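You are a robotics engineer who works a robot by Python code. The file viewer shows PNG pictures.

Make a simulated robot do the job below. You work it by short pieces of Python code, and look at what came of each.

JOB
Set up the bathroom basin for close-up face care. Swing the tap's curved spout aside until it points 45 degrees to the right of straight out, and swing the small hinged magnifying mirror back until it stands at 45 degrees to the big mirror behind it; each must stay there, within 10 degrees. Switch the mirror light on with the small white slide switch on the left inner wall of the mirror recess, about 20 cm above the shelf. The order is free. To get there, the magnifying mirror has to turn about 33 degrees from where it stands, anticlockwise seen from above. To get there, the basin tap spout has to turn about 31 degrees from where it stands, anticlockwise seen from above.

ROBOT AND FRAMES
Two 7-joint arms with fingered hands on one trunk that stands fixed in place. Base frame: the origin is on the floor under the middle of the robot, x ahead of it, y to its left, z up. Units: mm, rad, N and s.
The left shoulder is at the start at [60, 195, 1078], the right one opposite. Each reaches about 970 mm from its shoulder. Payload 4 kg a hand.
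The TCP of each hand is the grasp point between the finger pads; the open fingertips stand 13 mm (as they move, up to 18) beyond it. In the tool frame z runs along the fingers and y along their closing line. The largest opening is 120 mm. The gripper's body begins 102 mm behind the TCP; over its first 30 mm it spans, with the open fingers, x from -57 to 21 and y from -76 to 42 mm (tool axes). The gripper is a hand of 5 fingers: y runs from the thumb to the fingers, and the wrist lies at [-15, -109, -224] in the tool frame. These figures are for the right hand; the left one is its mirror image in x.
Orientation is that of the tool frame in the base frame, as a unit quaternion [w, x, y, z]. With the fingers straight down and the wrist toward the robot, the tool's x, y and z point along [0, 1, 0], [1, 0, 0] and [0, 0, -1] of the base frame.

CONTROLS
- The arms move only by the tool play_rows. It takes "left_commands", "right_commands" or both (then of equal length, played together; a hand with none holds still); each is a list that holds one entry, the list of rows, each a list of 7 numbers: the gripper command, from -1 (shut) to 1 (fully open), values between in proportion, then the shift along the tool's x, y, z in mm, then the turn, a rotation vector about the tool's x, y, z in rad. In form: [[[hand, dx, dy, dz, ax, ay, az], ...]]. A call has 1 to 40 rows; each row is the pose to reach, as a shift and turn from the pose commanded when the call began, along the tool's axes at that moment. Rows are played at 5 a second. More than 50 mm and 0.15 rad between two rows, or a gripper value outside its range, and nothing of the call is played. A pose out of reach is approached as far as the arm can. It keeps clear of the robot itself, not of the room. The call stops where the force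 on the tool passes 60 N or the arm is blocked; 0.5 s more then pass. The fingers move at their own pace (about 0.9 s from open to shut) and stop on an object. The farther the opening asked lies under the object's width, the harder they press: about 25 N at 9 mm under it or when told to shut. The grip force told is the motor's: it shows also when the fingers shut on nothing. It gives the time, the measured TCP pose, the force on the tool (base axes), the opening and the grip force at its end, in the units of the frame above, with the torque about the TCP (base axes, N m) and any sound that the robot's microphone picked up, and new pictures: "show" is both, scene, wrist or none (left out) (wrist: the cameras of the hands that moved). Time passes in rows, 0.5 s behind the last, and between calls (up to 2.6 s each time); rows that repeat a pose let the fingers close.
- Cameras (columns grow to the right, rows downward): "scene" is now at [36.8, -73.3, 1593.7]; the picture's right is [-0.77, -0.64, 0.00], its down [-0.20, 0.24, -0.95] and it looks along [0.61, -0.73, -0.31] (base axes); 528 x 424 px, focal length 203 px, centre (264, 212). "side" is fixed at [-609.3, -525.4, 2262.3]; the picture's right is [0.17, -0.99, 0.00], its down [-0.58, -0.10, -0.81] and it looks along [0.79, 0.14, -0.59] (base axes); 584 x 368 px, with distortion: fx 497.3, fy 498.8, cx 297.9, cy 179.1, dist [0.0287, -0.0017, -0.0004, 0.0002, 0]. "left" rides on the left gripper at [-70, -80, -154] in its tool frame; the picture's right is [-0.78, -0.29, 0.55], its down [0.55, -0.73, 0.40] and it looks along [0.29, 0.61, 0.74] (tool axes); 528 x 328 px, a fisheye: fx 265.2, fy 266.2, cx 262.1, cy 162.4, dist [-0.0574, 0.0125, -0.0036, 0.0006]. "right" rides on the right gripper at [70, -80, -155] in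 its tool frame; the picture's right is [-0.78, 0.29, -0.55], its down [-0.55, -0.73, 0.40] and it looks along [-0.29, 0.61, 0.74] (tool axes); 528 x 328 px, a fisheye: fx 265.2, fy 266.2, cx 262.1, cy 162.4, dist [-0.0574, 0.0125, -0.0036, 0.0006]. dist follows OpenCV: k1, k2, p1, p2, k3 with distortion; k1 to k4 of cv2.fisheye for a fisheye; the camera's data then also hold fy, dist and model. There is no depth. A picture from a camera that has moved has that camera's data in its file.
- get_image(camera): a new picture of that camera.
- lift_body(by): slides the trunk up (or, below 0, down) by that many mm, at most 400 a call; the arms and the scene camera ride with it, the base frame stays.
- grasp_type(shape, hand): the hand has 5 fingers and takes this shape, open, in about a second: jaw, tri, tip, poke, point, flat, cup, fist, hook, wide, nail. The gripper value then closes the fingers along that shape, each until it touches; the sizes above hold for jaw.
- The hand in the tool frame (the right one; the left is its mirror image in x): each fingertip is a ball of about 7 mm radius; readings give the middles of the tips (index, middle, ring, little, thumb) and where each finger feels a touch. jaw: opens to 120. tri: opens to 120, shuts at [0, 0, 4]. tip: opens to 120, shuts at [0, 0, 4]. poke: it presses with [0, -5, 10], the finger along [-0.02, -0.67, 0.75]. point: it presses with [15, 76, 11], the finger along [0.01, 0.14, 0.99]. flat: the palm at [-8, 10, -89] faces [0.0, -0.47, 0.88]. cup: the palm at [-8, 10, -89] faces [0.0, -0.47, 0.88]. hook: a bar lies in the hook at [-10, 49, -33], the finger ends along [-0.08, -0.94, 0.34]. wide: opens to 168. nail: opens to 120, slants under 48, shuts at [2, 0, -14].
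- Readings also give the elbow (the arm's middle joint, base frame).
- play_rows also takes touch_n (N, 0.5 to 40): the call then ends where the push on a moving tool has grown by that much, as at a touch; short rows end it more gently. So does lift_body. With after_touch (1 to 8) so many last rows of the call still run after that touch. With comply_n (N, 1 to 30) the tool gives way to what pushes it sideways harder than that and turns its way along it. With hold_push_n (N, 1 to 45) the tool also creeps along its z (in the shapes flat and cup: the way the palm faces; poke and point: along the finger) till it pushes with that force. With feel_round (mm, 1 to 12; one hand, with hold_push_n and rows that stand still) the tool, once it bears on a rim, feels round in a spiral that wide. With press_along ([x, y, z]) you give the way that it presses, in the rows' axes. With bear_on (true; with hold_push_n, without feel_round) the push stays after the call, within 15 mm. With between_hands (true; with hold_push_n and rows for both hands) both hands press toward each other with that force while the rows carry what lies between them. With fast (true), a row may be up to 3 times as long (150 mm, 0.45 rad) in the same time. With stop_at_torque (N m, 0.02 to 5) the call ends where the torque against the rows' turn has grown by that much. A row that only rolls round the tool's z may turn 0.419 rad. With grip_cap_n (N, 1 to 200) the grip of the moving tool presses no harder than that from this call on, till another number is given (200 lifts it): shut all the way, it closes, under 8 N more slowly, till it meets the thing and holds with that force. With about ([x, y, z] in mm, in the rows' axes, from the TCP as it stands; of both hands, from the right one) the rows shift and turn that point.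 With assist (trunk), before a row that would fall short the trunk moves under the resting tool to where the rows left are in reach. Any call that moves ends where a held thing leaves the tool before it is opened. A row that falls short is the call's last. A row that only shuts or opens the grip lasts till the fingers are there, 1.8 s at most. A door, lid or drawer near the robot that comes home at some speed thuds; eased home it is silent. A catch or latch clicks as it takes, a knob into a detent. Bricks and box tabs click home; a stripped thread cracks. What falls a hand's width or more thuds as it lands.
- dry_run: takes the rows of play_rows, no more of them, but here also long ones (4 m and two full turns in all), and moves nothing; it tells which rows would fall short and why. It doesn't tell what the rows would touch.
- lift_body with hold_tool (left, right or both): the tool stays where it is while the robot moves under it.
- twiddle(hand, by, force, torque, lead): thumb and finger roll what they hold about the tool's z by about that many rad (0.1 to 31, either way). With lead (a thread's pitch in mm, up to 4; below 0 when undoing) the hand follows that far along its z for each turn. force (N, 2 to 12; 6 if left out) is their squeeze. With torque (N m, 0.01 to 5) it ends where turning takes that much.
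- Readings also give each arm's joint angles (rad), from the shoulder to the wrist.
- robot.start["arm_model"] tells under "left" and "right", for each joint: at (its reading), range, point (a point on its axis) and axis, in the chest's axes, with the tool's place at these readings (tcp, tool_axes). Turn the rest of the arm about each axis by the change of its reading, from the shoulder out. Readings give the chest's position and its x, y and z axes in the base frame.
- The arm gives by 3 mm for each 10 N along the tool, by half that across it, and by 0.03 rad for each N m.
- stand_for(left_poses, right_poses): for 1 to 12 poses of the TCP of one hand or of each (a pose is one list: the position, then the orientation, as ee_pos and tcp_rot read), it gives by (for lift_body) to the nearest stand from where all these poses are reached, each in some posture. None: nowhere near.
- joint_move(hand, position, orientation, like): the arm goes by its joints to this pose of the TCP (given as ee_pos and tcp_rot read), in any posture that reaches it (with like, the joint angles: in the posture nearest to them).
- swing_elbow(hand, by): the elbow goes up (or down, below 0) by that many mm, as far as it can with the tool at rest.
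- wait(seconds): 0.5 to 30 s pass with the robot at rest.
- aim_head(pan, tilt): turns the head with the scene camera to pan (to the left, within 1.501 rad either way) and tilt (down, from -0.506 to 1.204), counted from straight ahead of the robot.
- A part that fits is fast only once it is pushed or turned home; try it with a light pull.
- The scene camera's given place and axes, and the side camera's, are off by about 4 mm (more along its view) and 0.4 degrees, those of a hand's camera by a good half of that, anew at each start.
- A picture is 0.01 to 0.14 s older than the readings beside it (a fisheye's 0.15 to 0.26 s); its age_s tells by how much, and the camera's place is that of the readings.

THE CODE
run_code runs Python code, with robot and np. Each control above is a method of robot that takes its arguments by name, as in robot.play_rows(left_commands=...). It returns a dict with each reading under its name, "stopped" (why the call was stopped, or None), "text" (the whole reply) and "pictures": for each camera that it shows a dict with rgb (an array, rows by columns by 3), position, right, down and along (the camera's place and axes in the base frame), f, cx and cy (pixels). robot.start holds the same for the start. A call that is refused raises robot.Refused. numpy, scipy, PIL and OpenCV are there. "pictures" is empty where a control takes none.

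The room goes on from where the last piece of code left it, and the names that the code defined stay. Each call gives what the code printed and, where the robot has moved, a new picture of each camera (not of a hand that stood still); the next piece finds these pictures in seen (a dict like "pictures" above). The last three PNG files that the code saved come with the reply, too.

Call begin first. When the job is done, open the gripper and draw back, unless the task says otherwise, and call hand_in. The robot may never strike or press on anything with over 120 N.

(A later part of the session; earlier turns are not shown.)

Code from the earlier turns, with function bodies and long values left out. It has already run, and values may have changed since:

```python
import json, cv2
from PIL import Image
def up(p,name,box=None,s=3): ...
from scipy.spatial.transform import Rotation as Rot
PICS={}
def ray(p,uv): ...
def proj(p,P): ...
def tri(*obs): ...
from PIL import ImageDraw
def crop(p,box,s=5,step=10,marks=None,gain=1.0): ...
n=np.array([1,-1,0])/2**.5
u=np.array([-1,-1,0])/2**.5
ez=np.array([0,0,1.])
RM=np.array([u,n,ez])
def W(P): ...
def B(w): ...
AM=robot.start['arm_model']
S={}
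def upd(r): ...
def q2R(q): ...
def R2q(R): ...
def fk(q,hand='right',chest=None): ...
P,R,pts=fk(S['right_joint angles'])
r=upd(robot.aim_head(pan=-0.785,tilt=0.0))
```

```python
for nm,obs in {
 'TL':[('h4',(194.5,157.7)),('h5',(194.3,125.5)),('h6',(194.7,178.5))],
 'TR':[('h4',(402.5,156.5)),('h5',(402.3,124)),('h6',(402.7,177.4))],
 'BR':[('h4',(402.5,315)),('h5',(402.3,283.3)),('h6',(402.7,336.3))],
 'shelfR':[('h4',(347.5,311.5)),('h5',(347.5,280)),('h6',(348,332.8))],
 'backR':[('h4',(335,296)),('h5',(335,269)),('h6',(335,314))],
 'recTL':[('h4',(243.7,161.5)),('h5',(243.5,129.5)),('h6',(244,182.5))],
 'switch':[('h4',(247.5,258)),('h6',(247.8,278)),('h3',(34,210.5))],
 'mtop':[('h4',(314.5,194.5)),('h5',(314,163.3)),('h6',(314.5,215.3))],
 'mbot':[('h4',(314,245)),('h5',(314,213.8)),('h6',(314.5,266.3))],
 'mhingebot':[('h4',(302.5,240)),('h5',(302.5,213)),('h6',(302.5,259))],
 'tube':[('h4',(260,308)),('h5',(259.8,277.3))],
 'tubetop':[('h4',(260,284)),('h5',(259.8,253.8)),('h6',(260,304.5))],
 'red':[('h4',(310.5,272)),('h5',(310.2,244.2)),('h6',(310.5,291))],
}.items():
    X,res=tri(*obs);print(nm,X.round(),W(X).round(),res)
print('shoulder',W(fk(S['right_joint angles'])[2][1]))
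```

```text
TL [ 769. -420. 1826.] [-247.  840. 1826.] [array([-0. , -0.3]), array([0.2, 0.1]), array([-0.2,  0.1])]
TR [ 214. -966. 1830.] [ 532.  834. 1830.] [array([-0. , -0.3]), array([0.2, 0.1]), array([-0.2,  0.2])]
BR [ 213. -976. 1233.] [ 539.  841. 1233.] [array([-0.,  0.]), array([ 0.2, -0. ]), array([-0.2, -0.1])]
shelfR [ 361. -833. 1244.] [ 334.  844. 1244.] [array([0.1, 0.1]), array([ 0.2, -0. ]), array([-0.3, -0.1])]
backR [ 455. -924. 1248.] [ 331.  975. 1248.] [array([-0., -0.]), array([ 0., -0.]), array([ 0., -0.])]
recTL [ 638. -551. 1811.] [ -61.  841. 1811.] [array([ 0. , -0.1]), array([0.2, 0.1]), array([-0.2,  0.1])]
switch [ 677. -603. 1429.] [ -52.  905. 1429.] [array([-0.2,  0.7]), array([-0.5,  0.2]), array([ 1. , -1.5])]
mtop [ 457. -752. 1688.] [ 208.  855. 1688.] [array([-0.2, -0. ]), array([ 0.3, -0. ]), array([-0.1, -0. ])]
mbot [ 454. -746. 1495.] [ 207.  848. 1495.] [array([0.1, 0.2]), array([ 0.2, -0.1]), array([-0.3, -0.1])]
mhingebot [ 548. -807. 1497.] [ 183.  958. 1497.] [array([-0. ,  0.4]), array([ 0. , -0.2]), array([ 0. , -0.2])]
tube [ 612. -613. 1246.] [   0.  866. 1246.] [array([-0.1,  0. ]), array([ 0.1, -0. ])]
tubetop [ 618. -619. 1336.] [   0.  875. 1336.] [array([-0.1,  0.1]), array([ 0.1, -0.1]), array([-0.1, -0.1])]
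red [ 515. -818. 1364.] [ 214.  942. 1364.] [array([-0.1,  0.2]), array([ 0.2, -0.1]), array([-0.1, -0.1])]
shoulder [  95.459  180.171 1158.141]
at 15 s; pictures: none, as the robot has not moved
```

```python
from scipy.optimize import least_squares
lo=np.array(AM['right']['range'])[:,0];hi=np.array(AM['right']['range'])[:,1]
def ik(P,R,q0,w=0.02,chest=None,hand='right'):
    q0=np.array(q0,float)
    def f(q):
        p,r,_=fk(q,hand,chest)
        return np.r_[(p-P)/100,Rot.from_matrix(r@R.T).as_rotvec()*3,w*(q-q0)]
    s=least_squares(f,np.clip(q0,lo+0.06,hi-0.06),bounds=(lo+0.05,hi-0.05))
    return s.x,np.linalg.norm(s.fun[:6])
def ori(yaw,pitch,roll):
    # room frame; tool z: yaw to the left from n, pitch down; roll 0 = handshake (tool x up), +90 = palm down (tool y up)
    y,p,r=np.radians([yaw,pitch,roll])
    z=np.array([-np.sin(y)*np.cos(p),np.cos(y)*np.cos(p),-np.sin(p)])
    x=np.array([0,0,1.])-z*z[2];x/=np.linalg.norm(x);yy=np.cross(z,x)
    x2=np.cos(r)*x-np.sin(r)*yy;y2=np.cross(z,x2)
    return RM.T@np.array([x2,y2,z]).T
CAMP=np.array([70,-80,-155.])
def campic(P,R):
    p=dict(PICS['r0']);p['position']=P+R@CAMP
    p['right']=R@np.array([-.78,.29,-.55]);p['down']=R@np.array([-.55,-.73,.40]);p['along']=R@np.array([-.29,.61,.74]);return p
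def sols(P,R,N=30,chest=None):
    rng=np.random.default_rng(0);out=[]
    for i in range(N):
        q,e=ik(P,R,rng.uniform(lo,hi)*0.8,w=0.002,chest=chest)
        if e<0.02:out.append(q)
    out.sort(key=lambda q:fk(q,chest=chest)[2][3][2])
    for q in out:
        pts=fk(q,chest=chest)[2];print(q.round(2),'elb',W(pts[3]).round(),'wr',W(pts[5]).round())
    return out
print(RM@ori(0,0,90))
Pv=B([0,680,1450]);Rv=ori(37,0,0)
c=campic(Pv,Rv);print(W(c['position']),W(c['along']),proj(c,B([-55,905,1432])),proj(c,B([200,900,1590])))
o=sols(Pv,Rv)
print(S['right_joint angles'])
```

```text
[[-1.  0.  0.]
 [-0. -0.  1.]
 [ 0.  1.  0.]]
[  29.39   508.066 1520.   ] [ 0.042  0.958 -0.29 ] [208.305 207.659] [222.302  17.633]
[-1.32 -0.97 -0.57  2.09  0.85 -1.48 -0.57] elb [ 363.  379. 1278.] wr [  48.  436. 1435.]
[-1.22 -0.94 -0.82  2.36 -2.46  1.45  2.95] elb [ 372.  363. 1282.] wr [  48.  436. 1435.]
[-1.24  1.09 -2.52  2.05  1.92  0.54  0.2 ] elb [-124.  125. 1431.] wr [  48.  436. 1435.]
[-1.25  1.09 -2.52  2.05  1.92  0.53  0.2 ] elb [-124.  125. 1431.] wr [  48.  436. 1435.]
[ 1.63 -0.93  0.87  2.27 -0.14 -0.34  2.15] elb [ -56.   90. 1466.] wr [  48.  436. 1435.]
[ 1.61 -0.92  0.87  2.26 -0.1  -0.33  2.1 ] elb [ -51.   89. 1468.] wr [  48.  436. 1435.]
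[ 0.23 -0.53 -0.13  2.36 -2.49  0.66 -2.54] elb [ 256.  138. 1471.] wr [  48.  436. 1435.]
[ 0.32 -0.53 -0.08  2.35 -2.52  0.62 -2.49] elb [ 245.  131. 1476.] wr [  48.  436. 1435.]
[ 0.23 -0.5   0.09  2.05  1.22 -0.64  0.06] elb [ 245.  144. 1477.] wr [  48.  436. 1435.]
[ 0.35 -0.5   0.16  2.05  1.22 -0.59  0.1 ] elb [ 229.  134. 1483.] wr [  48.  436. 1435.]
[ 0.5  -0.54  0.03  2.34 -2.6   0.54 -2.36] elb [ 217.  116. 1485.] wr [  48.  436. 1435.]
[ 0.42 -0.51  0.2   2.05  1.22 -0.56  0.12] elb [ 220.  130. 1486.] wr [  48.  436. 1435.]
[ 1.44 -0.81  0.83  2.16  0.41 -0.23  1.48] elb [   2.   84. 1486.] wr [  48.  436. 1435.]
[ 1.41 -0.78  0.81  2.14  0.53 -0.22  1.32] elb [  14.   84. 1489.] wr [  48.  436. 1435.]
[ 1.4  -0.78  0.8   2.14  0.55 -0.21  1.3 ] elb [  16.   84. 1490.] wr [  48.  436. 1435.]
[ 1.4  -0.78  0.8   2.14  0.57 -0.21  1.28] elb [  18.   84. 1490.] wr [  48.  436. 1435.]
[ 0.67 -0.56  0.12  2.32 -2.7   0.47 -2.2 ] elb [ 190.  105. 1491.] wr [  48.  436. 1435.]
[ 1.39 -0.77  0.51  2.1   2.33  0.21 -0.62] elb [  31.   85. 1493.] wr [  48.  436. 1435.]
[ 0.73 -0.57  0.15  2.32 -2.74  0.44 -2.14] elb [ 180.  102. 1493.] wr [  48.  436. 1435.]
[ 1.35 -0.75  0.77  2.11  0.71 -0.21  1.1 ] elb [  32.   84. 1493.] wr [  48.  436. 1435.]
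[ 0.74 -0.58  0.16  2.31 -2.75  0.44 -2.13] elb [ 177.  101. 1494.] wr [  48.  436. 1435.]
[ 0.81 -0.59  0.19  2.3  -2.81  0.41 -2.05] elb [ 166.   97. 1495.] wr [  48.  436. 1435.]
[ 1.22 -0.69  0.68  2.07  0.99 -0.22  0.73] elb [  69.   86. 1499.] wr [  48.  436. 1435.]
[0.005, 0.051, 0.431, 1.695, -0.663, 0.981, 0.56]
at 15 s; pictures: none, as the robot has not moved
```

```python
TIP=np.array([15,76,11.])
def pose_tip(w,R,tip=TIP): return B(w)-R@tip
HB=np.array([[x,y,z] for x in(-58,28) for y,z in((-75,5),(87,12),(-47,-144),(42,-130))]+[[90,-100,-155],[70,-80,-130]],float)
def pathcheck(q0,q1,N=8):
    for s in np.linspace(0,1,N+1):
        q=np.array(q0)*(1-s)+np.array(q1)*s;P,R,pts=fk(q);h=np.array([W(P+R@b) for b in HB])
        print(round(s,2),'tcp',W(P).round(),'hand min',h.min(0).round(),'max',h.max(0).round(),'elb',W(pts[3]).round(),'wr',W(pts[5]).round())
Rv=ori(62,10,0);Pv=pose_tip([-40,680,1480],Rv)
q1,e=ik(Pv,Rv,[0.0,-0.3,0.3,1.9,1.0,-0.6,0.1]);print(q1,e)
pathcheck(S['right_joint angles'],q1)
for ps,pt,ro in [(70,10,0),(60,10,20),(60,10,40)]:
    R_=ori(ps,pt,ro);P_=pose_tip([-50,905,1430],R_)
    q,e=ik(P_,R_,q1);pts=fk(q)[2];print(q,e,W(pts[3]).round(),W(pts[5]).round(),W(P_+R_@CAMP).round())
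```

```text
[-0.483 -0.695 -0.331  1.968  1.776 -0.609 -0.927] 0.0007695731472221431
0.0 tcp [-267.  541. 1318.] hand min [-349.  407. 1306.] max [-173.  644. 1474.] elb [ 133.  292. 1492.] wr [-179.  475. 1542.]
0.12 tcp [-288.  508. 1342.] hand min [-375.  389. 1315.] max [-183.  606. 1498.] elb [ 158.  271. 1495.] wr [-142.  472. 1541.]
0.25 tcp [-302.  487. 1386.] hand min [-385.  378. 1334.] max [-169.  583. 1523.] elb [ 185.  252. 1493.] wr [-103.  467. 1535.]
0.38 tcp [-300.  485. 1443.] hand min [-369.  373. 1370.] max [-146.  583. 1567.] elb [ 213.  236. 1488.] wr [ -67.  458. 1528.]
0.5 tcp [-275.  502. 1499.] hand min [-323.  374. 1412.] max [-114.  604. 1601.] elb [ 243.  222. 1478.] wr [ -33.  447. 1518.]
0.62 tcp [-229.  534. 1539.] hand min [-252.  384. 1447.] max [ -72.  639. 1615.] elb [ 272.  212. 1464.] wr [  -2.  435. 1509.]
0.75 tcp [-168.  571. 1548.] hand min [-194.  401. 1460.] max [ -23.  674. 1615.] elb [ 301.  204. 1446.] wr [  27.  423. 1501.]
0.88 tcp [-109.  600. 1522.] hand min [-147.  426. 1445.] max [  36.  694. 1592.] elb [ 329.  200. 1424.] wr [  54.  413. 1495.]
1.0 tcp [ -64.  607. 1467.] hand min [-108.  454. 1408.] max [  78.  691. 1583.] elb [ 355.  199. 1398.] wr [  82.  406. 1491.]
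[-0.156  0.005 -0.673  1.435  0.965  0.325  0.172] 0.0013122715401173443 [ 168.  302. 1483.] [ 109.  651. 1441.] [  41.  706. 1513.]
[-0.044  0.032 -0.728  1.59   2.117  0.44  -1.217] 0.0005551183263700074 [ 168.  309. 1480.] [  82.  640. 1381.] [   9.  680. 1457.]
[-1.331 -0.618 -1.622  1.545  2.068  0.355 -2.127] 0.0012776019689928928 [ 312.  379. 1355.] [ 110.  671. 1331.] [  23.  684. 1402.]
at 15 s; pictures: none, as the robot has not moved
```

```python
r=upd(robot.grasp_type(shape='point',hand='right'));print(S['right_fingertips'],S['right_width'])
r=upd(robot.joint_move(hand='right',position=list(map(float,Pv)),orientation=list(map(float,R2q(Rv))),like=list(map(float,q1))))
print(r['text'])
def snap(name,cam='right'):
    r=robot.get_image(camera=cam);PICS[name]=r['pictures'][cam];return PICS[name]
snap('r1');crop('r1',(0,0,528,328),2.6,20,marks=[B([-55,905,1432])]).save('a.png')
```

```text
[[14.8, 78.8, 1.7], [-8.9, -11.9, -62.5], [-23.8, -13.3, -72.5], [-36.4, -13.3, -75.5], [20.5, 48.7, -30.6]] 0.0
time_s: 21.8
left_ee_pos: [456.4, 194.0, 1393.2]
left_tcp_rot: [-0.001, 0.708, 0.706, 0.0]
left_wrist_force: [0.8, 0.4, -0.8]
left_moment: [0.0, 0.03, 0.04]
left_width: 119.6
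left_grasp_force: 0.1
left_shape: jaw
left_fingertips: [[-5.9, 66.9, 5.2], [11.7, 66.6, 4.7], [28.1, 68.1, 0.7], [43.1, 69.1, -17.5], [0.5, -66.5, 2.3]]
left_joint angles: [-0.218, -0.22, 0.337, 1.751, -0.553, 1.215, 0.538]
left_elbow: [18.1, 314.0, 1487.1]
right_ee_pos: [474.9, -382.6, 1467.4]
right_tcp_rot: [-0.095, 0.759, 0.114, 0.634]
right_wrist_force: [-0.9, -1.3, -0.6]
right_moment: [0.03, 0.02, -0.01]
right_width: 0.0
right_grasp_force: 0.0
right_shape: point
right_fingertips: [[15.1, 74.9, 5.3], [-9.2, -11.0, -68.6], [-23.1, -13.0, -74.5], [-36.0, -10.7, -80.1], [20.5, 46.8, -29.6]]
right_joint angles: [0.003, -0.658, -0.185, 2.014, 2.251, -0.297, -1.251]
right_elbow: [-124.6, -304.7, 1439.2]
trunk travel left (down, up): [-580.0, 10.0]
chest position: [4.0, -1.2, 1158.9]
chest axes: [[1.0, 0.0, -0.0037], [0.0, 1.0, 0.0008], [0.0037, -0.0008, 1.0]]
head pan, tilt: [-0.784, 0.0]
at 22 s; pictures: scene, right, side, a.png
```

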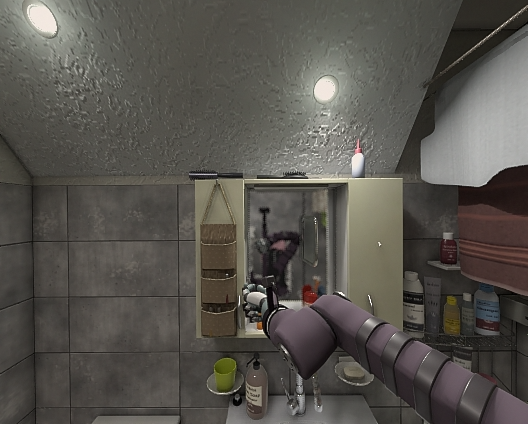

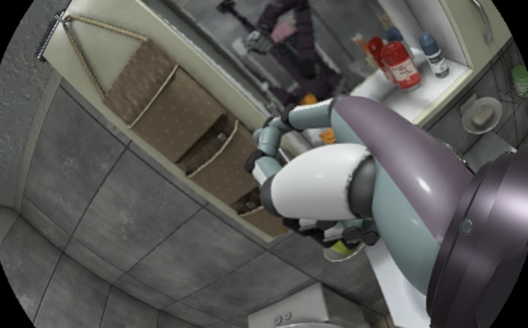

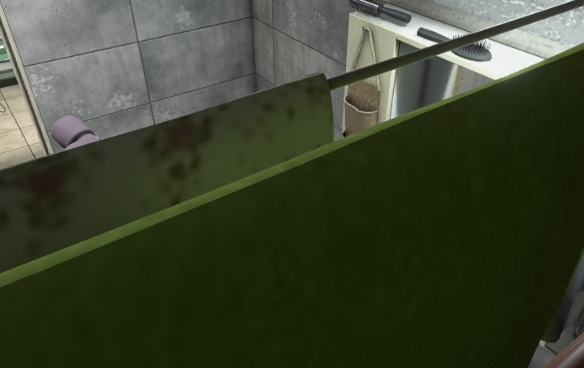

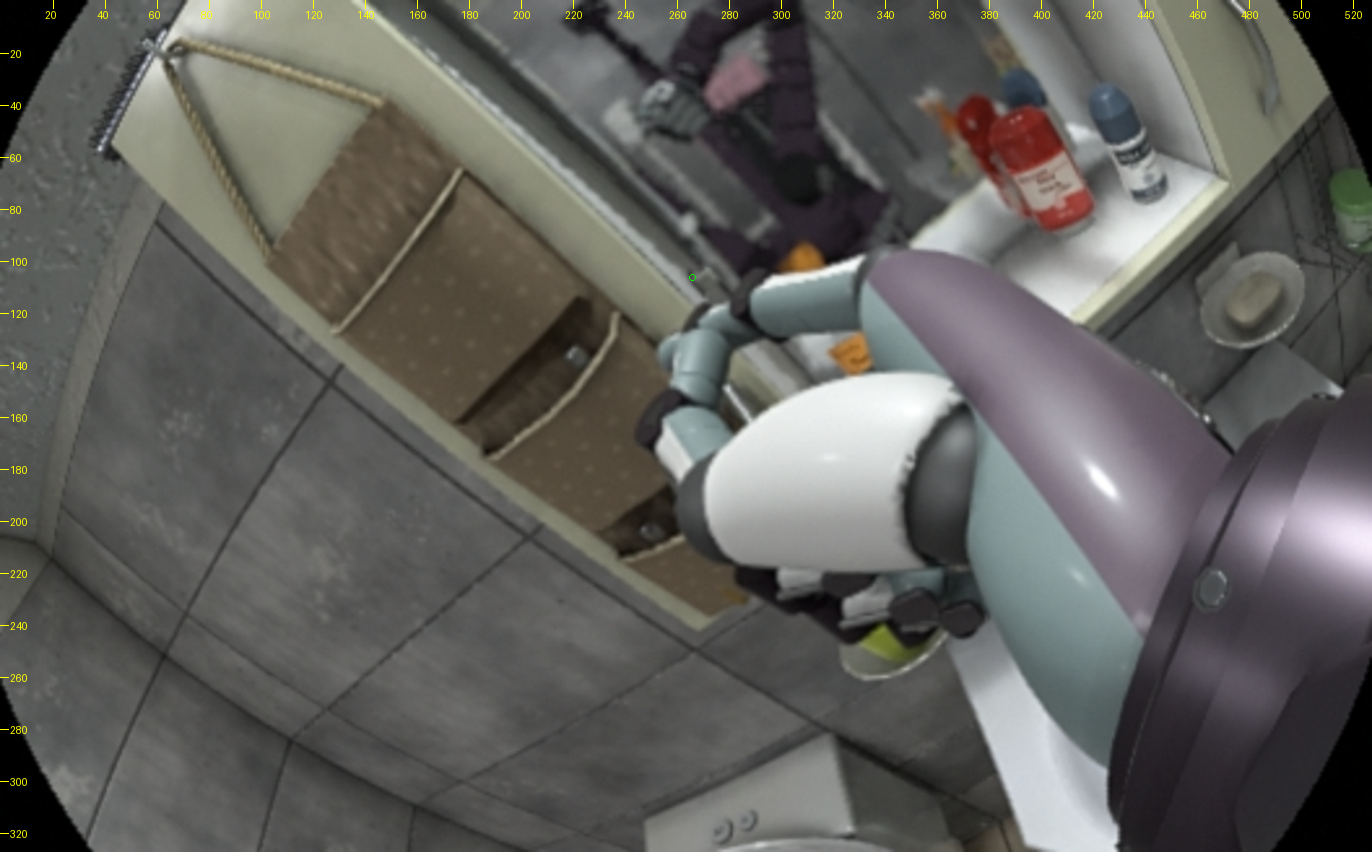

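```python
def cur(hand='right'): return np.array(S[hand+'_ee_pos'],float),q2R(S[hand+'_tcp_rot'])
def tipw(tip=TIP):
    P,R=cur();return W(P+R@tip)
def mkrows(way,g=1.0,step=25,rstep=0.1,tip=TIP,hand='right'):
    # way: list of (room position of tip, R or None)
    P0,R0=cur(hand);w0=W(P0+R0@tip);Ra=R0;rows=[]
    for w1,R1 in way:
        w1=np.array(w1,float);R1=Ra if R1 is None else R1
        rv=Rot.from_matrix(Ra.T@R1).as_rotvec()
        dP=np.linalg.norm((B(w1)-R1@tip)-(B(w0)-Ra@tip))
        N=int(max(1,np.ceil(max(np.linalg.norm(w1-w0),dP)/step),np.ceil(np.linalg.norm(rv)/rstep)))
        for i in range(1,N+1):
            s=i/N;R=Ra@Rot.from_rotvec(rv*s).as_matrix();P=B(w0+(w1-w0)*s)-R@tip
            rows.append([float(g)]+list(map(float,R0.T@(P-P0)))+list(map(float,Rot.from_matrix(R0.T@R).as_rotvec())))
        w0=w1;Ra=R1
    return rows
def stat(r=None):
    print('stop:',r['stopped'] if r else None,'| tip',tipw().round(1),'F',W(S['right_wrist_force']).round(1),'q',S['right_joint angles'],'elb',W(S['right_elbow']).round())
    if r:
        for k in r:
            if k not in robot.start: print('  ',k,r[k])
def go(way,g=1.0,step=25,rstep=0.1,hold=1,dry=False,**kw):
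    rows=mkrows(way,g,step,rstep);rows+= [rows[-1]]*hold
    if dry: 
        r=robot.dry_run(right_commands=[rows]);print(r['text']);return r
    r=upd(robot.play_rows(right_commands=[rows],**kw));stat(r);return r
go([([90,800,1440],ori(62,10,0))],dry=True)
r=go([([90,800,1440],ori(62,10,0))])
snap('r2');crop('r2',(0,0,528,328),2.6,20,marks=[B([-55,905,1432])]).save('a.png')
crop('r2',(170,70,290,160),10,10,marks=[B([-55,905,1432])]).save('b.png')
```

```text
every row is in reach
right fingertips at the last pose, as now bent (base frame): [[495.0, -631.0, 1440.0], [396.0, -571.0, 1429.0], [388.0, -572.0, 1416.0], [381.0, -575.0, 1405.0], [454.0, -613.0, 1451.0]]
stop: None | tip [  92.1  800.2 1439.7] F [-0.8  0.5  0.1] q [-0.588, -0.778, -0.848, 1.785, 2.258, -0.328, -1.716] elb [ 385.  221. 1358.]
   right joints allow a turn about the tool's z of [5.411, -0.873]
at 24 s; pictures: scene, right, side, a.png, b.png
```

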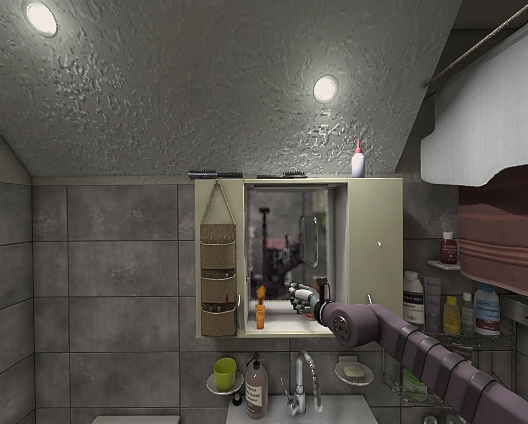

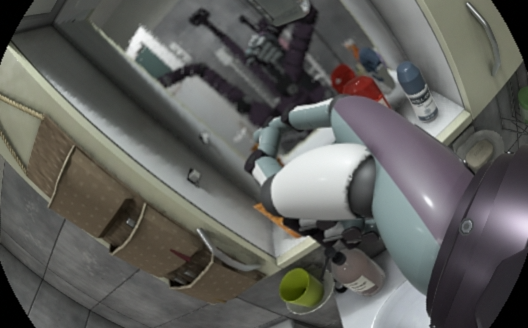

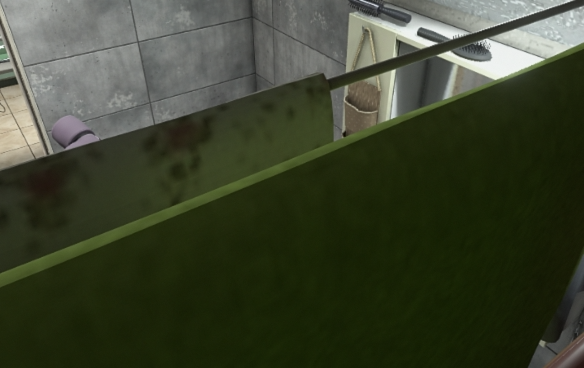

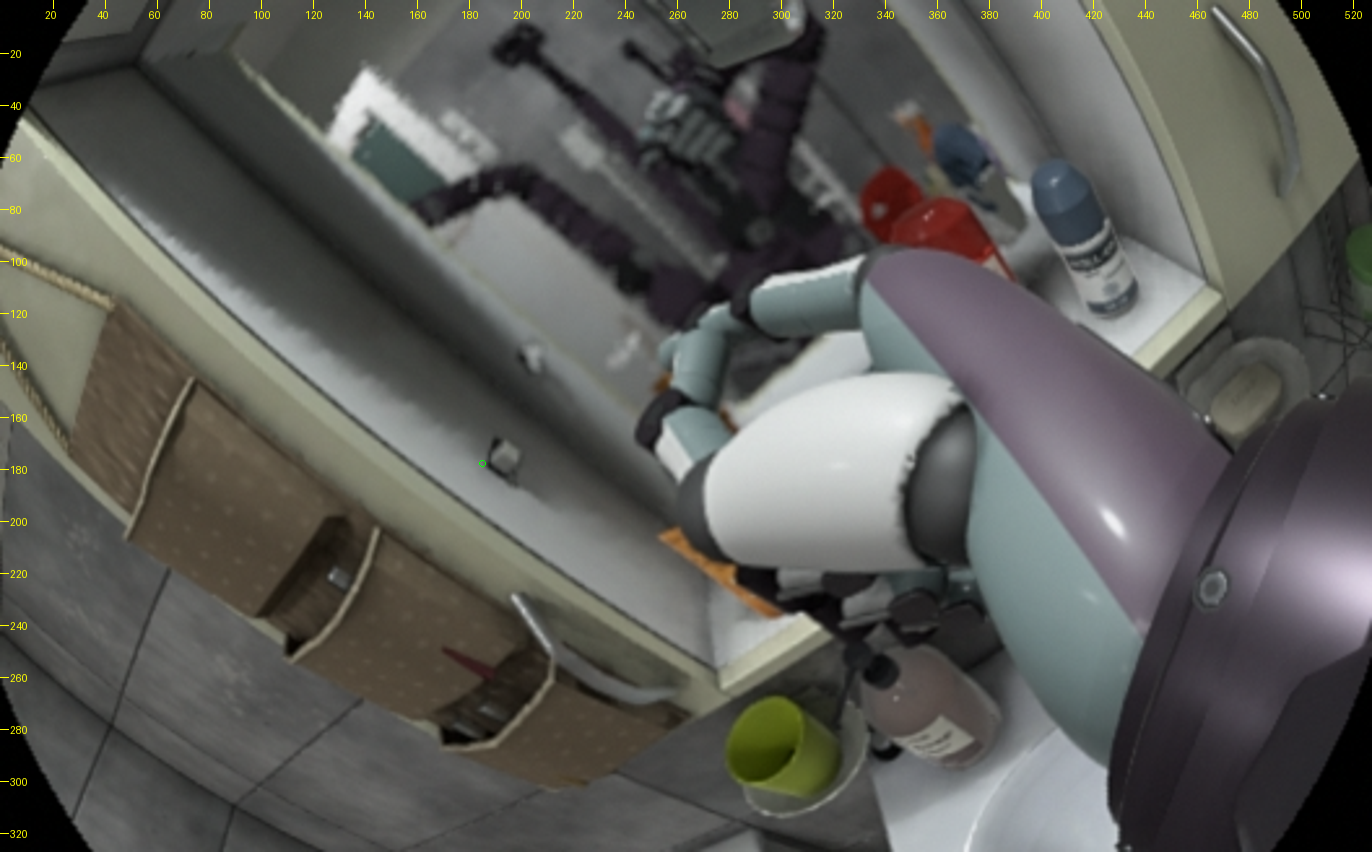

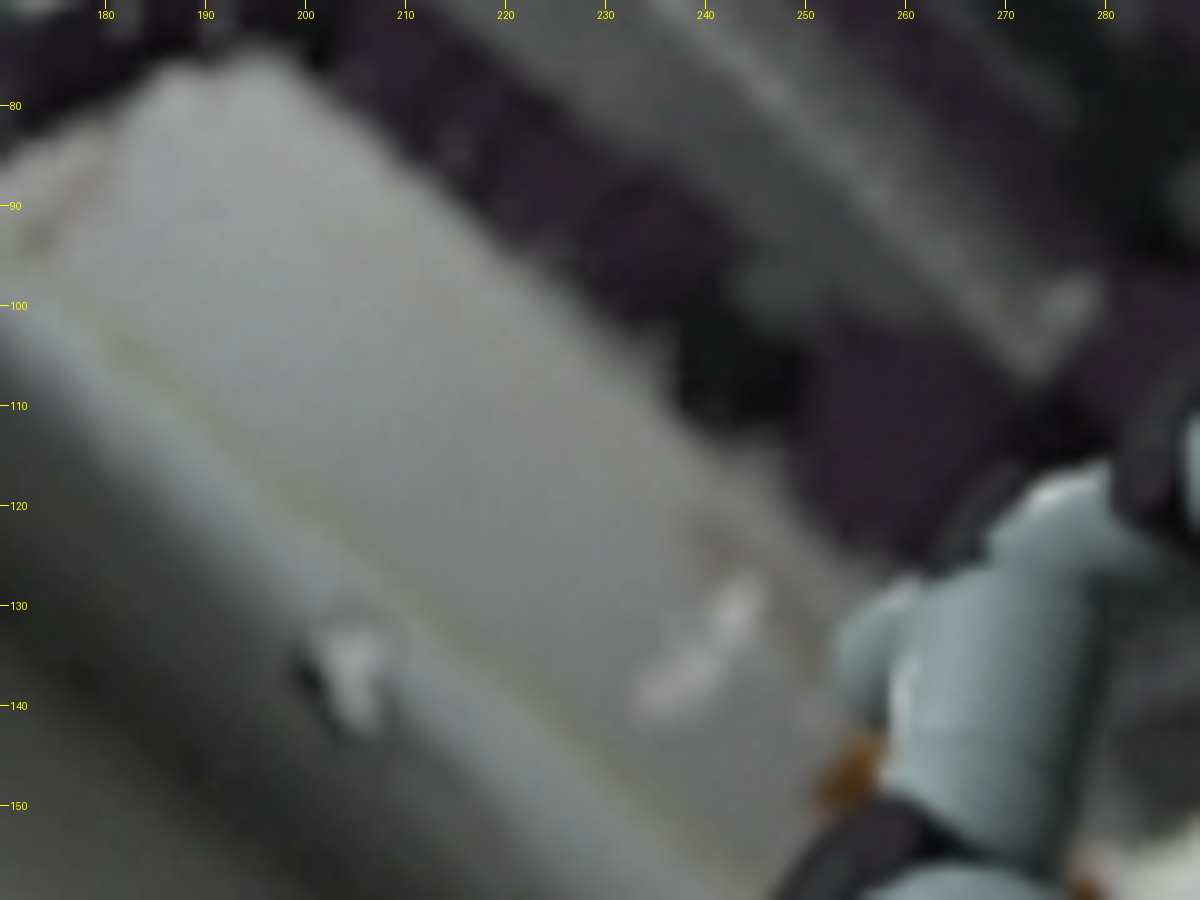

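```python
def projN(p,X):
    d=X-p['position'];x,y,z=d@p['right'],d@p['down'],d@p['along']
    fx=p['f'];fy=p.get('fy',fx)
    if p.get('model')=='fisheye':
        r=np.hypot(x,y)+1e-9;th=np.arctan2(r,z);k=p['dist'];td=th*(1+k[0]*th**2+k[1]*th**4+k[2]*th**6+k[3]*th**8)
        return p['cx']+fx*td*x/r,p['cy']+fy*td*y/r
    return p['cx']+fx*x/z,p['cy']+fy*y/z
def view(p,w,span=100,size=700,marks=None,gain=1.0,name=None,lines=None):
    # virtual upright pinhole looking at room point w; span = mm across at that point
    if isinstance(p,str):p=PICS[p]
    o=np.array(p['position']);T=B(w);a=T-o;D=np.linalg.norm(a);a/=D
    rt=np.cross(a,ez);rt/=np.linalg.norm(rt);dn=np.cross(a,rt);f=size*D/span;c=(size-1)/2
    jj,ii=np.meshgrid(np.arange(size),np.arange(size))
    X=o+1000*(a+((jj-c)/f)[...,None]*rt+((ii-c)/f)[...,None]*dn)
    uu,vv=projN(p,X)
    im=cv2.remap(np.asarray(p['rgb']),uu.astype(np.float32),vv.astype(np.float32),cv2.INTER_CUBIC)
    im=np.clip(im.astype(float)*gain,0,255).astype(np.uint8)
    v={'position':o,'right':rt,'down':dn,'along':a,'f':f,'cx':c,'cy':c,'rgb':im}
    if name:PICS[name]=v
    I=Image.fromarray(im);d=ImageDraw.Draw(I)
    for t in range(0,size,50):
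        d.line([(t,0),(t,6)],fill=(255,255,0));d.text((t-8,7),str(t),fill=(255,255,0));d.line([(0,t),(6,t)],fill=(255,255,0));d.text((8,t-5),str(t),fill=(255,255,0))
    for m in (marks or []):
        q=proj(v,B(m));d.ellipse([q[0]-3,q[1]-3,q[0]+3,q[1]+3],outline=(0,255,0))
    for L,col in (lines or []):
        d.line([tuple(proj(v,B(m))) for m in L],fill=col)
    return I
def cat(ims,name):
    h=max(i.height for i in ims);o=Image.new('RGB',(sum(i.width for i in ims),h));x=0
    for i in ims:o.paste(i,(x,0));x+=i.width
    o.save(name)
SW=[-52,912,1430]
cat([view('r2',SW,90,gain=1.6,name='v2'),view('h3',SW,90,gain=1.6,name='v3')],'a.png')
r=upd(robot.aim_head(pan=-0.785,tilt=0.55));PICS['h7']=r['pictures']['scene']
crop('h7',(200,170,400,350),6).save('b.png')
```

```text
at 25 s; pictures: scene, side, a.png, b.png
```

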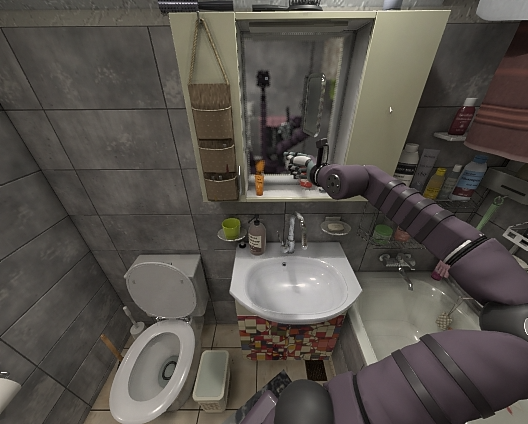

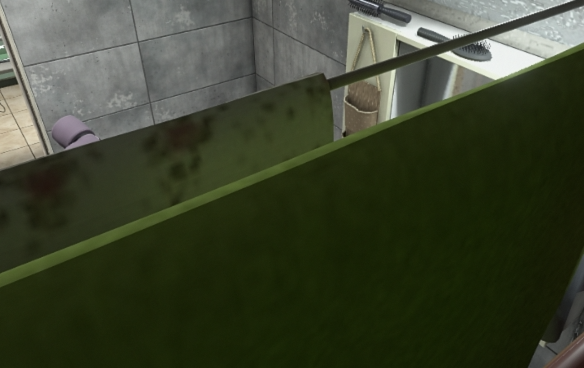

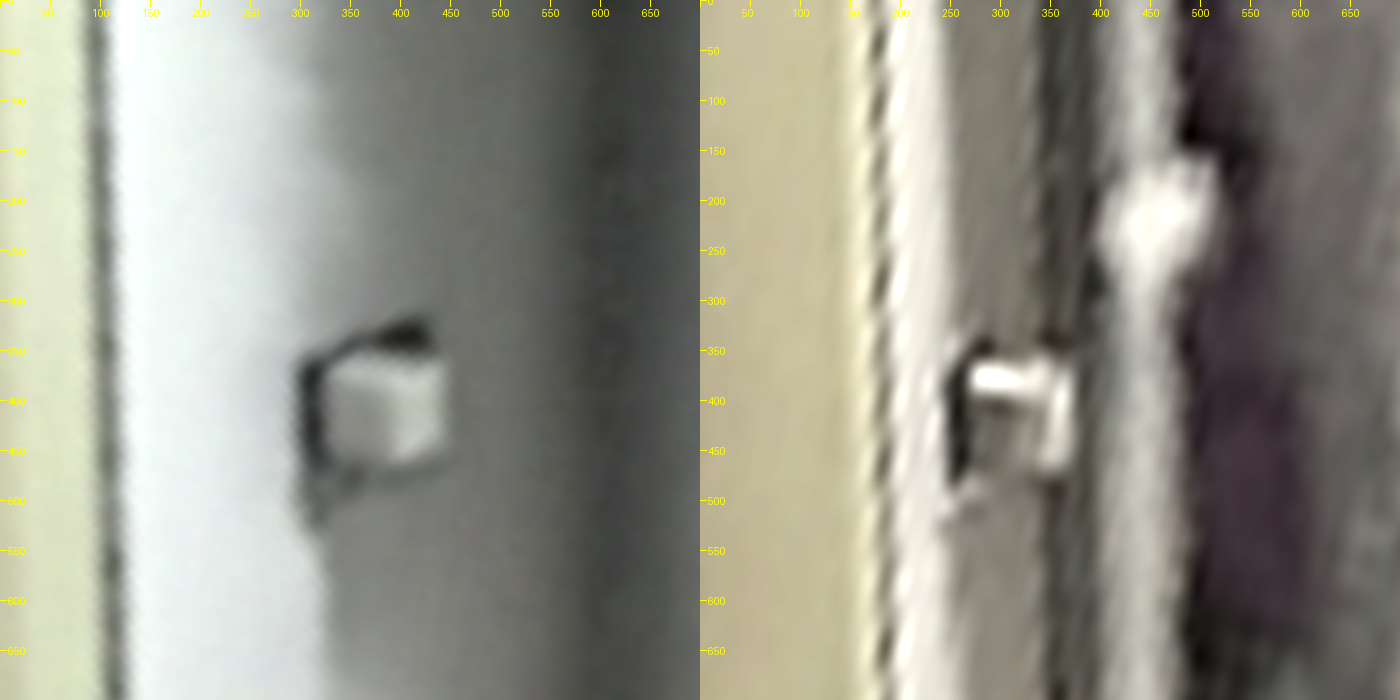

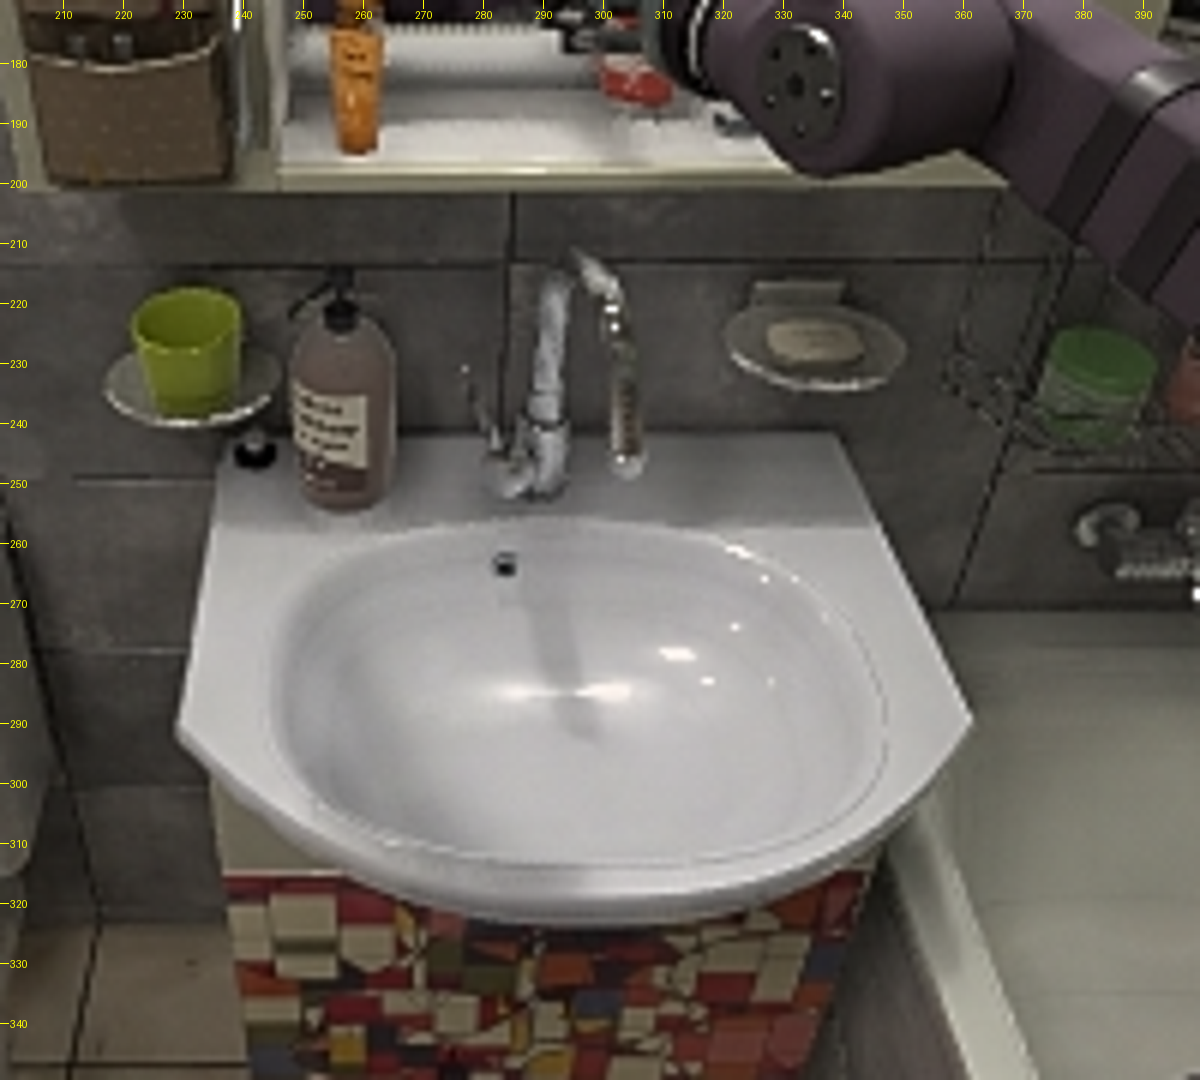

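```python
r=go([([60,850,1455],ori(72,5,0)),([30,920,1455],ori(78,0,0))],step=15,touch_n=6)
snap('r3');print(W(PICS['r3']['position']))
cat([view('r3',SW,90,gain=1.6,name='v3'),view('r3',SW,300,gain=1.3)],'a.png')
```

```text
stop: None | tip [  30.1  919.6 1453.1] F [-0.2  0.2 -0.4] q [-1.384, -1.026, -1.126, 1.285, 2.363, -0.518, -2.196] elb [ 352.  410. 1242.]
   right joints allow a turn about the tool's z of [1.222, -0.524]
[ 160.018  734.755 1509.7  ]
at 31 s; pictures: scene, right, side, a.png
```

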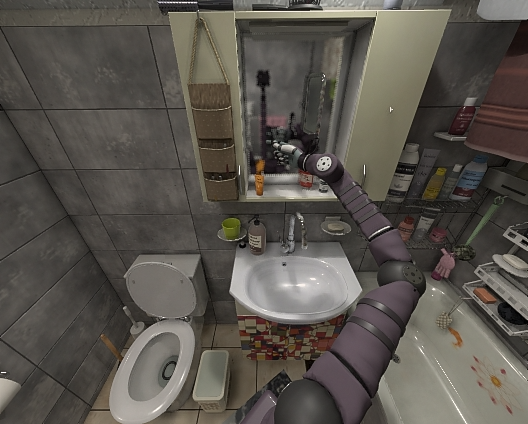

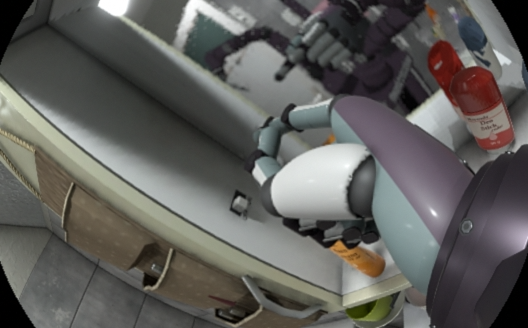

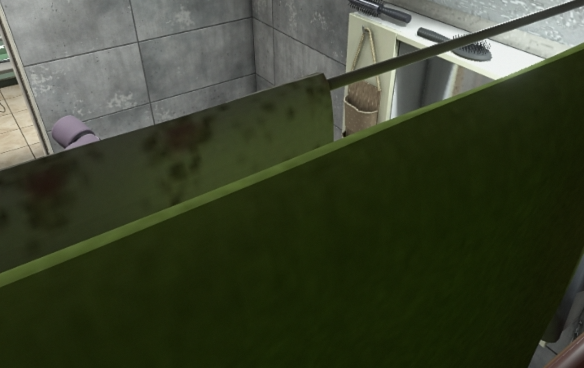

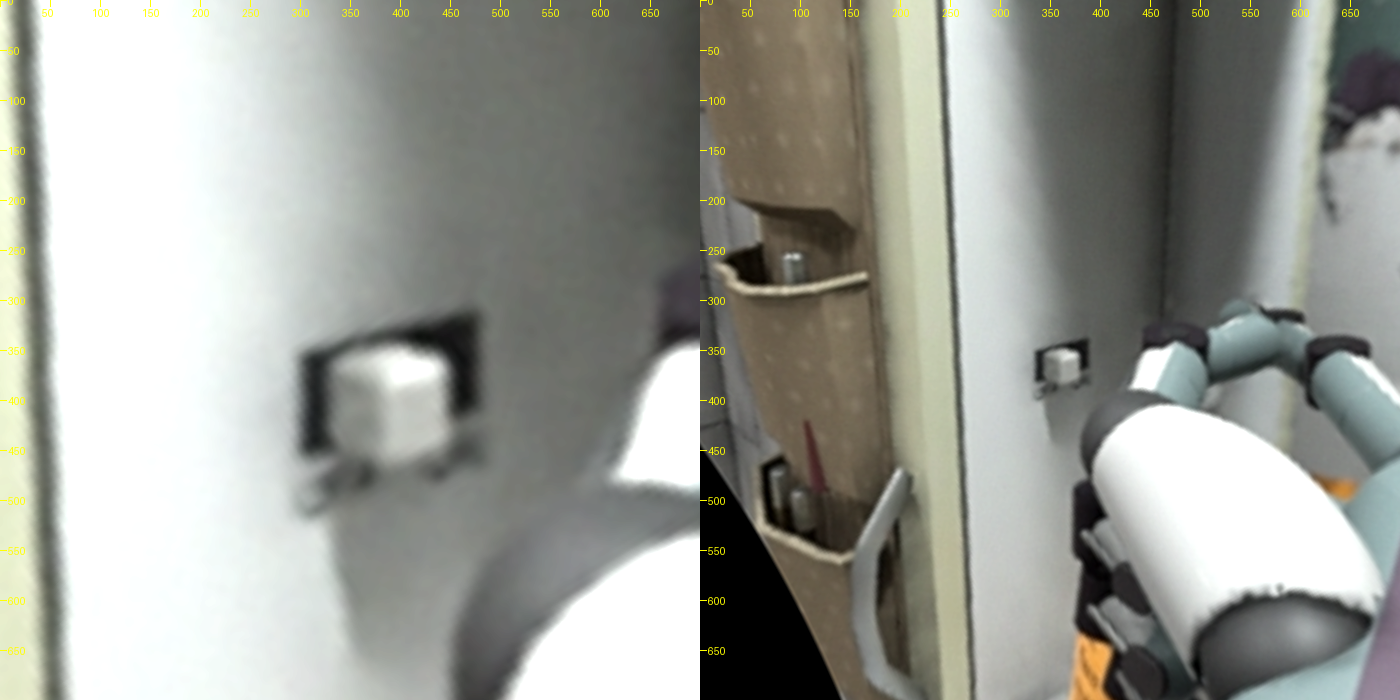

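```python
view('h3',SW,90,name='vh3');view('r1',SW,90,name='v1')
for nm,obs in {
 'plate near top':[('v2',(300,358)),('v3',(302,354))],
 'plate far top':[('v2',(432,313)),('v3',(482,312))],
 'knob near top':[('v2',(398,372)),('v3',(388,372))],
 'knob near top h':[('v2',(398,372)),('v3',(388,372)),('vh3',(345,392))],
 'knob far top':[('v2',(445,357)),('v3',(447,357))],
 'knob near bot':[('v2',(400,465)),('v3',(388,468))],
}.items():
    X,res=tri(*obs);print(nm,W(X).round(1),res)
def onplane(p,uv,ax,val):
    o,d=ray(PICS[p],uv);o=W(o);d=W(d);return o+d*(val-o[ax])/d[ax]
for uv in [(302,354),(482,312),(303,457),(481,410),(330,358),(330,450)]:print(uv,onplane('v3',uv,0,-59).round(1))
for uv in [(388,372),(447,357),(388,468),(447,447)]:print(uv,onplane('v3',uv,0,-47).round(1))
print(S['right_fingertips'])
P,R=cur()
mk=[W(P+R@np.array(t)) for t in S['right_fingertips']];print(np.array(mk).round())
crop('r3',(200,80,400,280),5,10,marks=[B(m) for m in mk]+[P+R@TIP]).save('a.png')
```

```text
plate near top [ -57.2  908.3 1428.9] [array([0. , 0.1]), array([-0. , -0.1])]
plate far top [ -56.   939.1 1429.3] [array([-0.2, -1.2]), array([0.1, 1.2])]
knob near top [ -45.2  912.7 1428.1] [array([-0.5, -2.4]), array([0.3, 2.4])]
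knob near top h [ -53.3  921.6 1424.1] [array([-17.4,   5.9]), array([10.9,  5.7]), array([  6.1, -11.6])]
knob far top [ -43.2  921.  1428.8] [array([-0.7, -3.6]), array([0.4, 3.6])]
knob near bot [ -44.4  912.  1415.8] [array([-0.2, -0.7]), array([0.1, 0.7])]
(302, 354) [ -59.   909.8 1428.3]
(482, 312) [ -59.   941.9 1428.4]
(303, 457) [ -59.   909.8 1414.1]
(481, 410) [ -59.  942. 1414.]
(330, 358) [ -59.   914.5 1426.8]
(330, 450) [ -59.   914.5 1414. ]
(388, 372) [ -47.   914.2 1427.7]
(447, 357) [ -47.   924.4 1427.8]
(388, 468) [ -47.   914.3 1414.7]
(447, 447) [ -47.   924.6 1415.4]
[[15.1, 74.9, 5.3], [-9.2, -11.0, -68.6], [-23.1, -13.0, -74.5], [-36.0, -10.7, -80.1], [20.5, 46.8, -29.6]]
[[  35.  917. 1453.]
 [  90.  818. 1429.]
 [  96.  815. 1415.]
 [ 101.  816. 1402.]
 [  64.  883. 1459.]]
at 31 s; pictures: a.png
```

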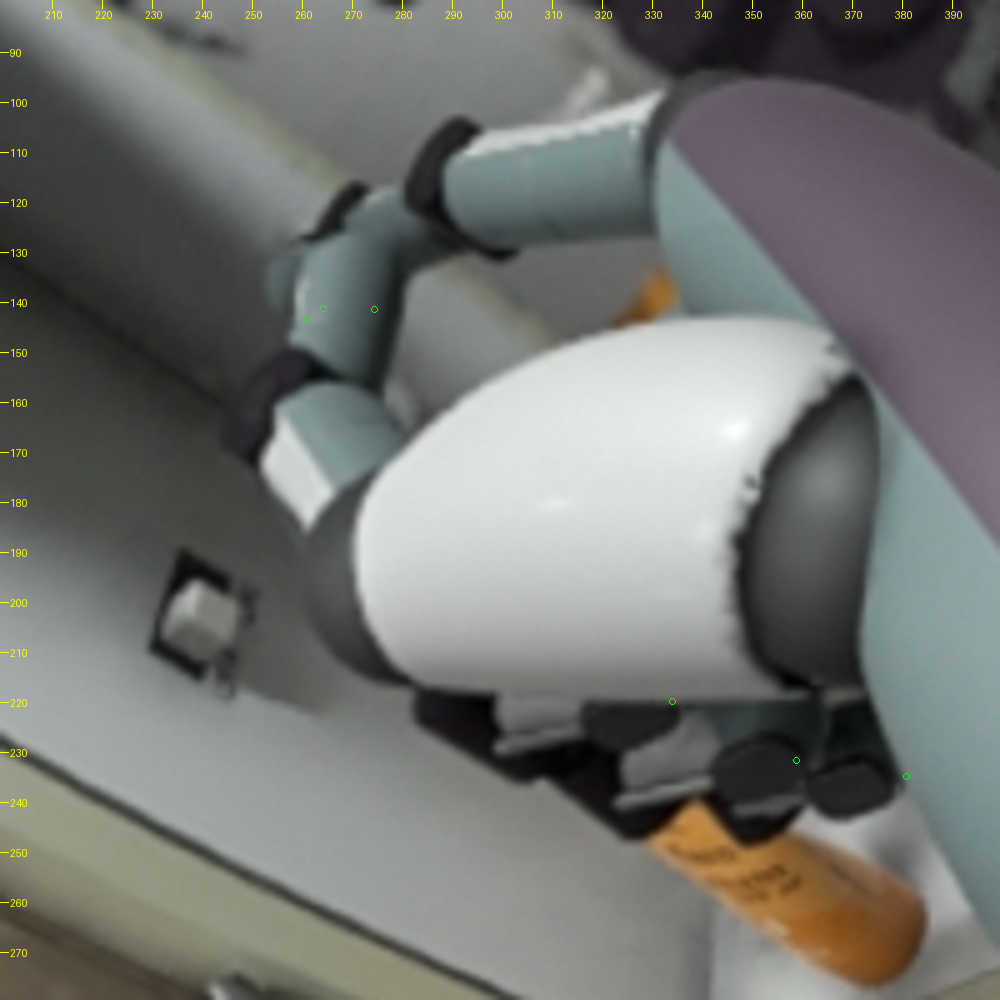

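```python
TIPC=np.array([15.1,74.9,5.3])
TIP[:]=TIPC
Rs=ori(76,12,-8)
go([([30,905,1445],Rs),([-25,893,1423],None)],dry=True)
r=go([([30,905,1445],Rs),([-25,893,1423],None)],step=10,touch_n=4)
snap('r4');r=upd(robot.aim_head(pan=-1.45,tilt=0.25));PICS['h8']=r['pictures']['scene']
cat([view('r4',SW,200,gain=1.4,marks=[tipw(),[-45,913,1428],[-45,913,1415]]),view('h8',[-20,890,1400],300,gain=1.4,marks=[tipw(),[-45,913,1428],[-45,913,1415]])],'a.png')
```

```text
every row is in reach
right fingertips at the last pose, as now bent (base frame): [[650.0, -613.0, 1425.0], [540.0, -576.0, 1428.0], [531.0, -577.0, 1415.0], [524.0, -581.0, 1404.0], [608.0, -606.0, 1440.0]]
stop: None | tip [ -26.6  892.9 1422.9] F [-0.  -0.1  0.2] q [-1.286, -0.73, -1.248, 1.374, 2.354, -0.55, -1.901] elb [ 331.  377. 1334.]
   right joints allow a turn about the tool's z of [1.396, -0.873]
at 36 s; pictures: scene, right, side, a.png
```

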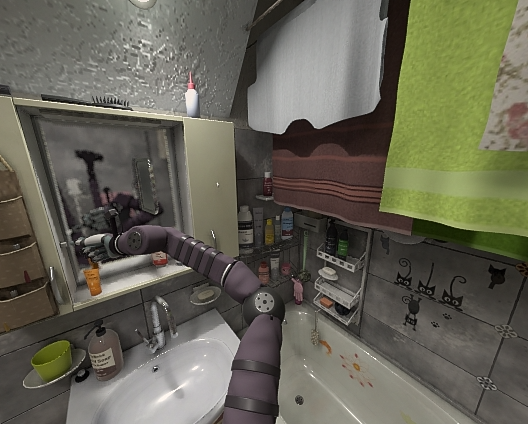

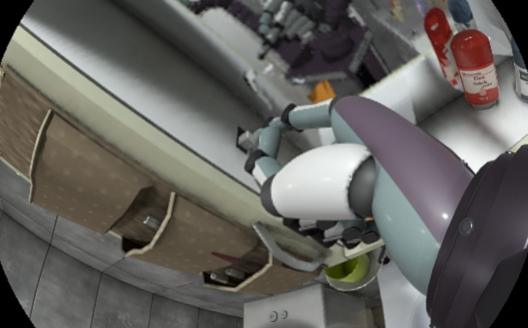

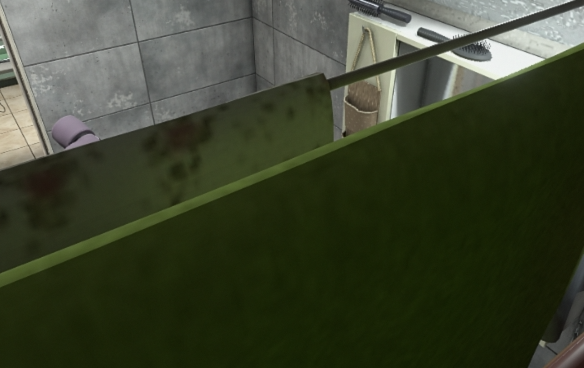

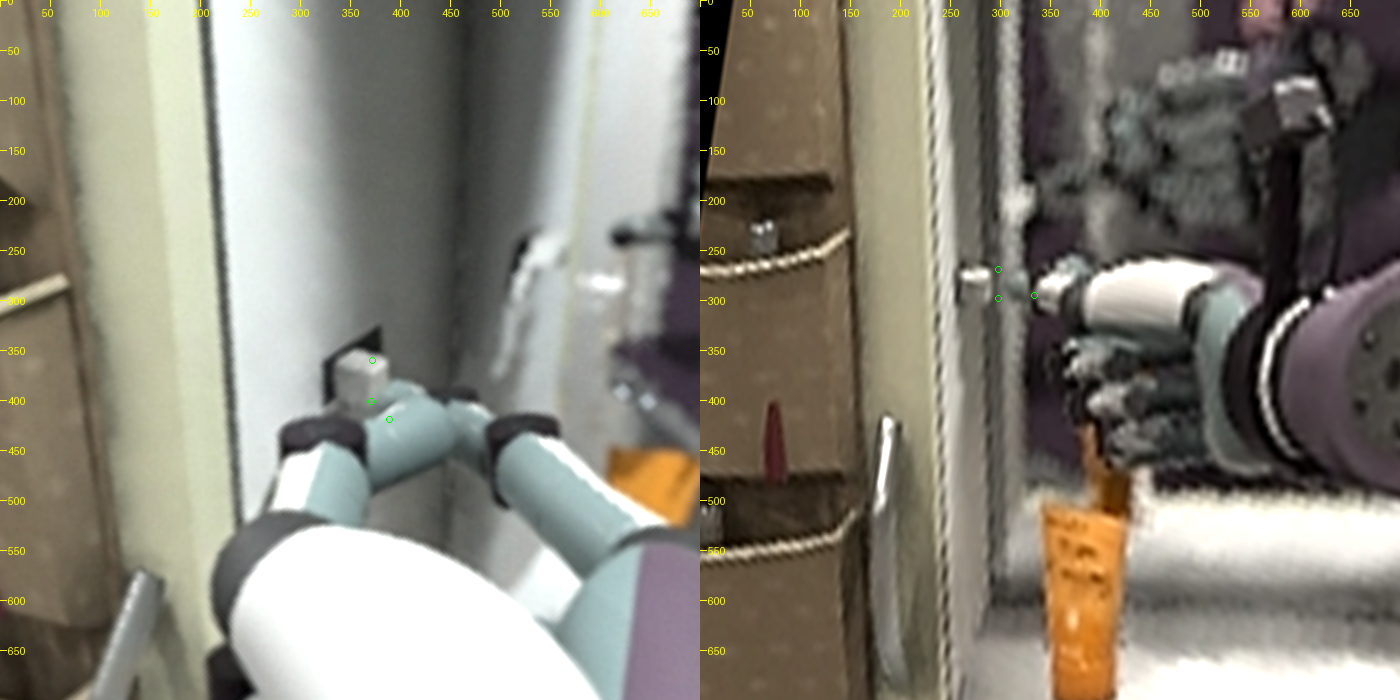

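```python
P0=np.array(robot.start['right_ee_pos']);R0=q2R(robot.start['right_tcp_rot'])
ft=[W(P0+R0@np.array(t)) for t in robot.start['right_fingertips']]
def circ(p,c,rad=7):
    o=W(PICS[p]['position']);a=np.array(c)-o;a/=np.linalg.norm(a);e1=np.cross(a,ez);e1/=np.linalg.norm(e1);e2=np.cross(a,e1)
    return ([np.array(c)+rad*(np.cos(t)*e1+np.sin(t)*e2) for t in np.linspace(0,2*np.pi,30)],(0,255,0))
P,R=cur();f2=[W(P+R@np.array(t)) for t in S['right_fingertips']]
cat([view('r0',ft[0],80,520,gain=1.4,lines=[circ('r0',f) for f in ft]),view('r0',ft[4],80,520,gain=1.4,lines=[circ('r0',f) for f in ft]),view('r4',f2[0],80,520,gain=1.4,lines=[circ('r4',f) for f in f2],name='v4')],'a.png')
view('h8',f2[0],120,800,gain=1.4,lines=[circ('h8',f) for f in f2]).save('b.png')
print(S['right_fingertips'])
```

```text
[[15.1, 74.9, 5.3], [-9.2, -11.0, -68.6], [-23.1, -13.0, -74.5], [-36.0, -10.7, -80.1], [20.5, 46.8, -29.6]]
at 36 s; pictures: a.png, b.png
```

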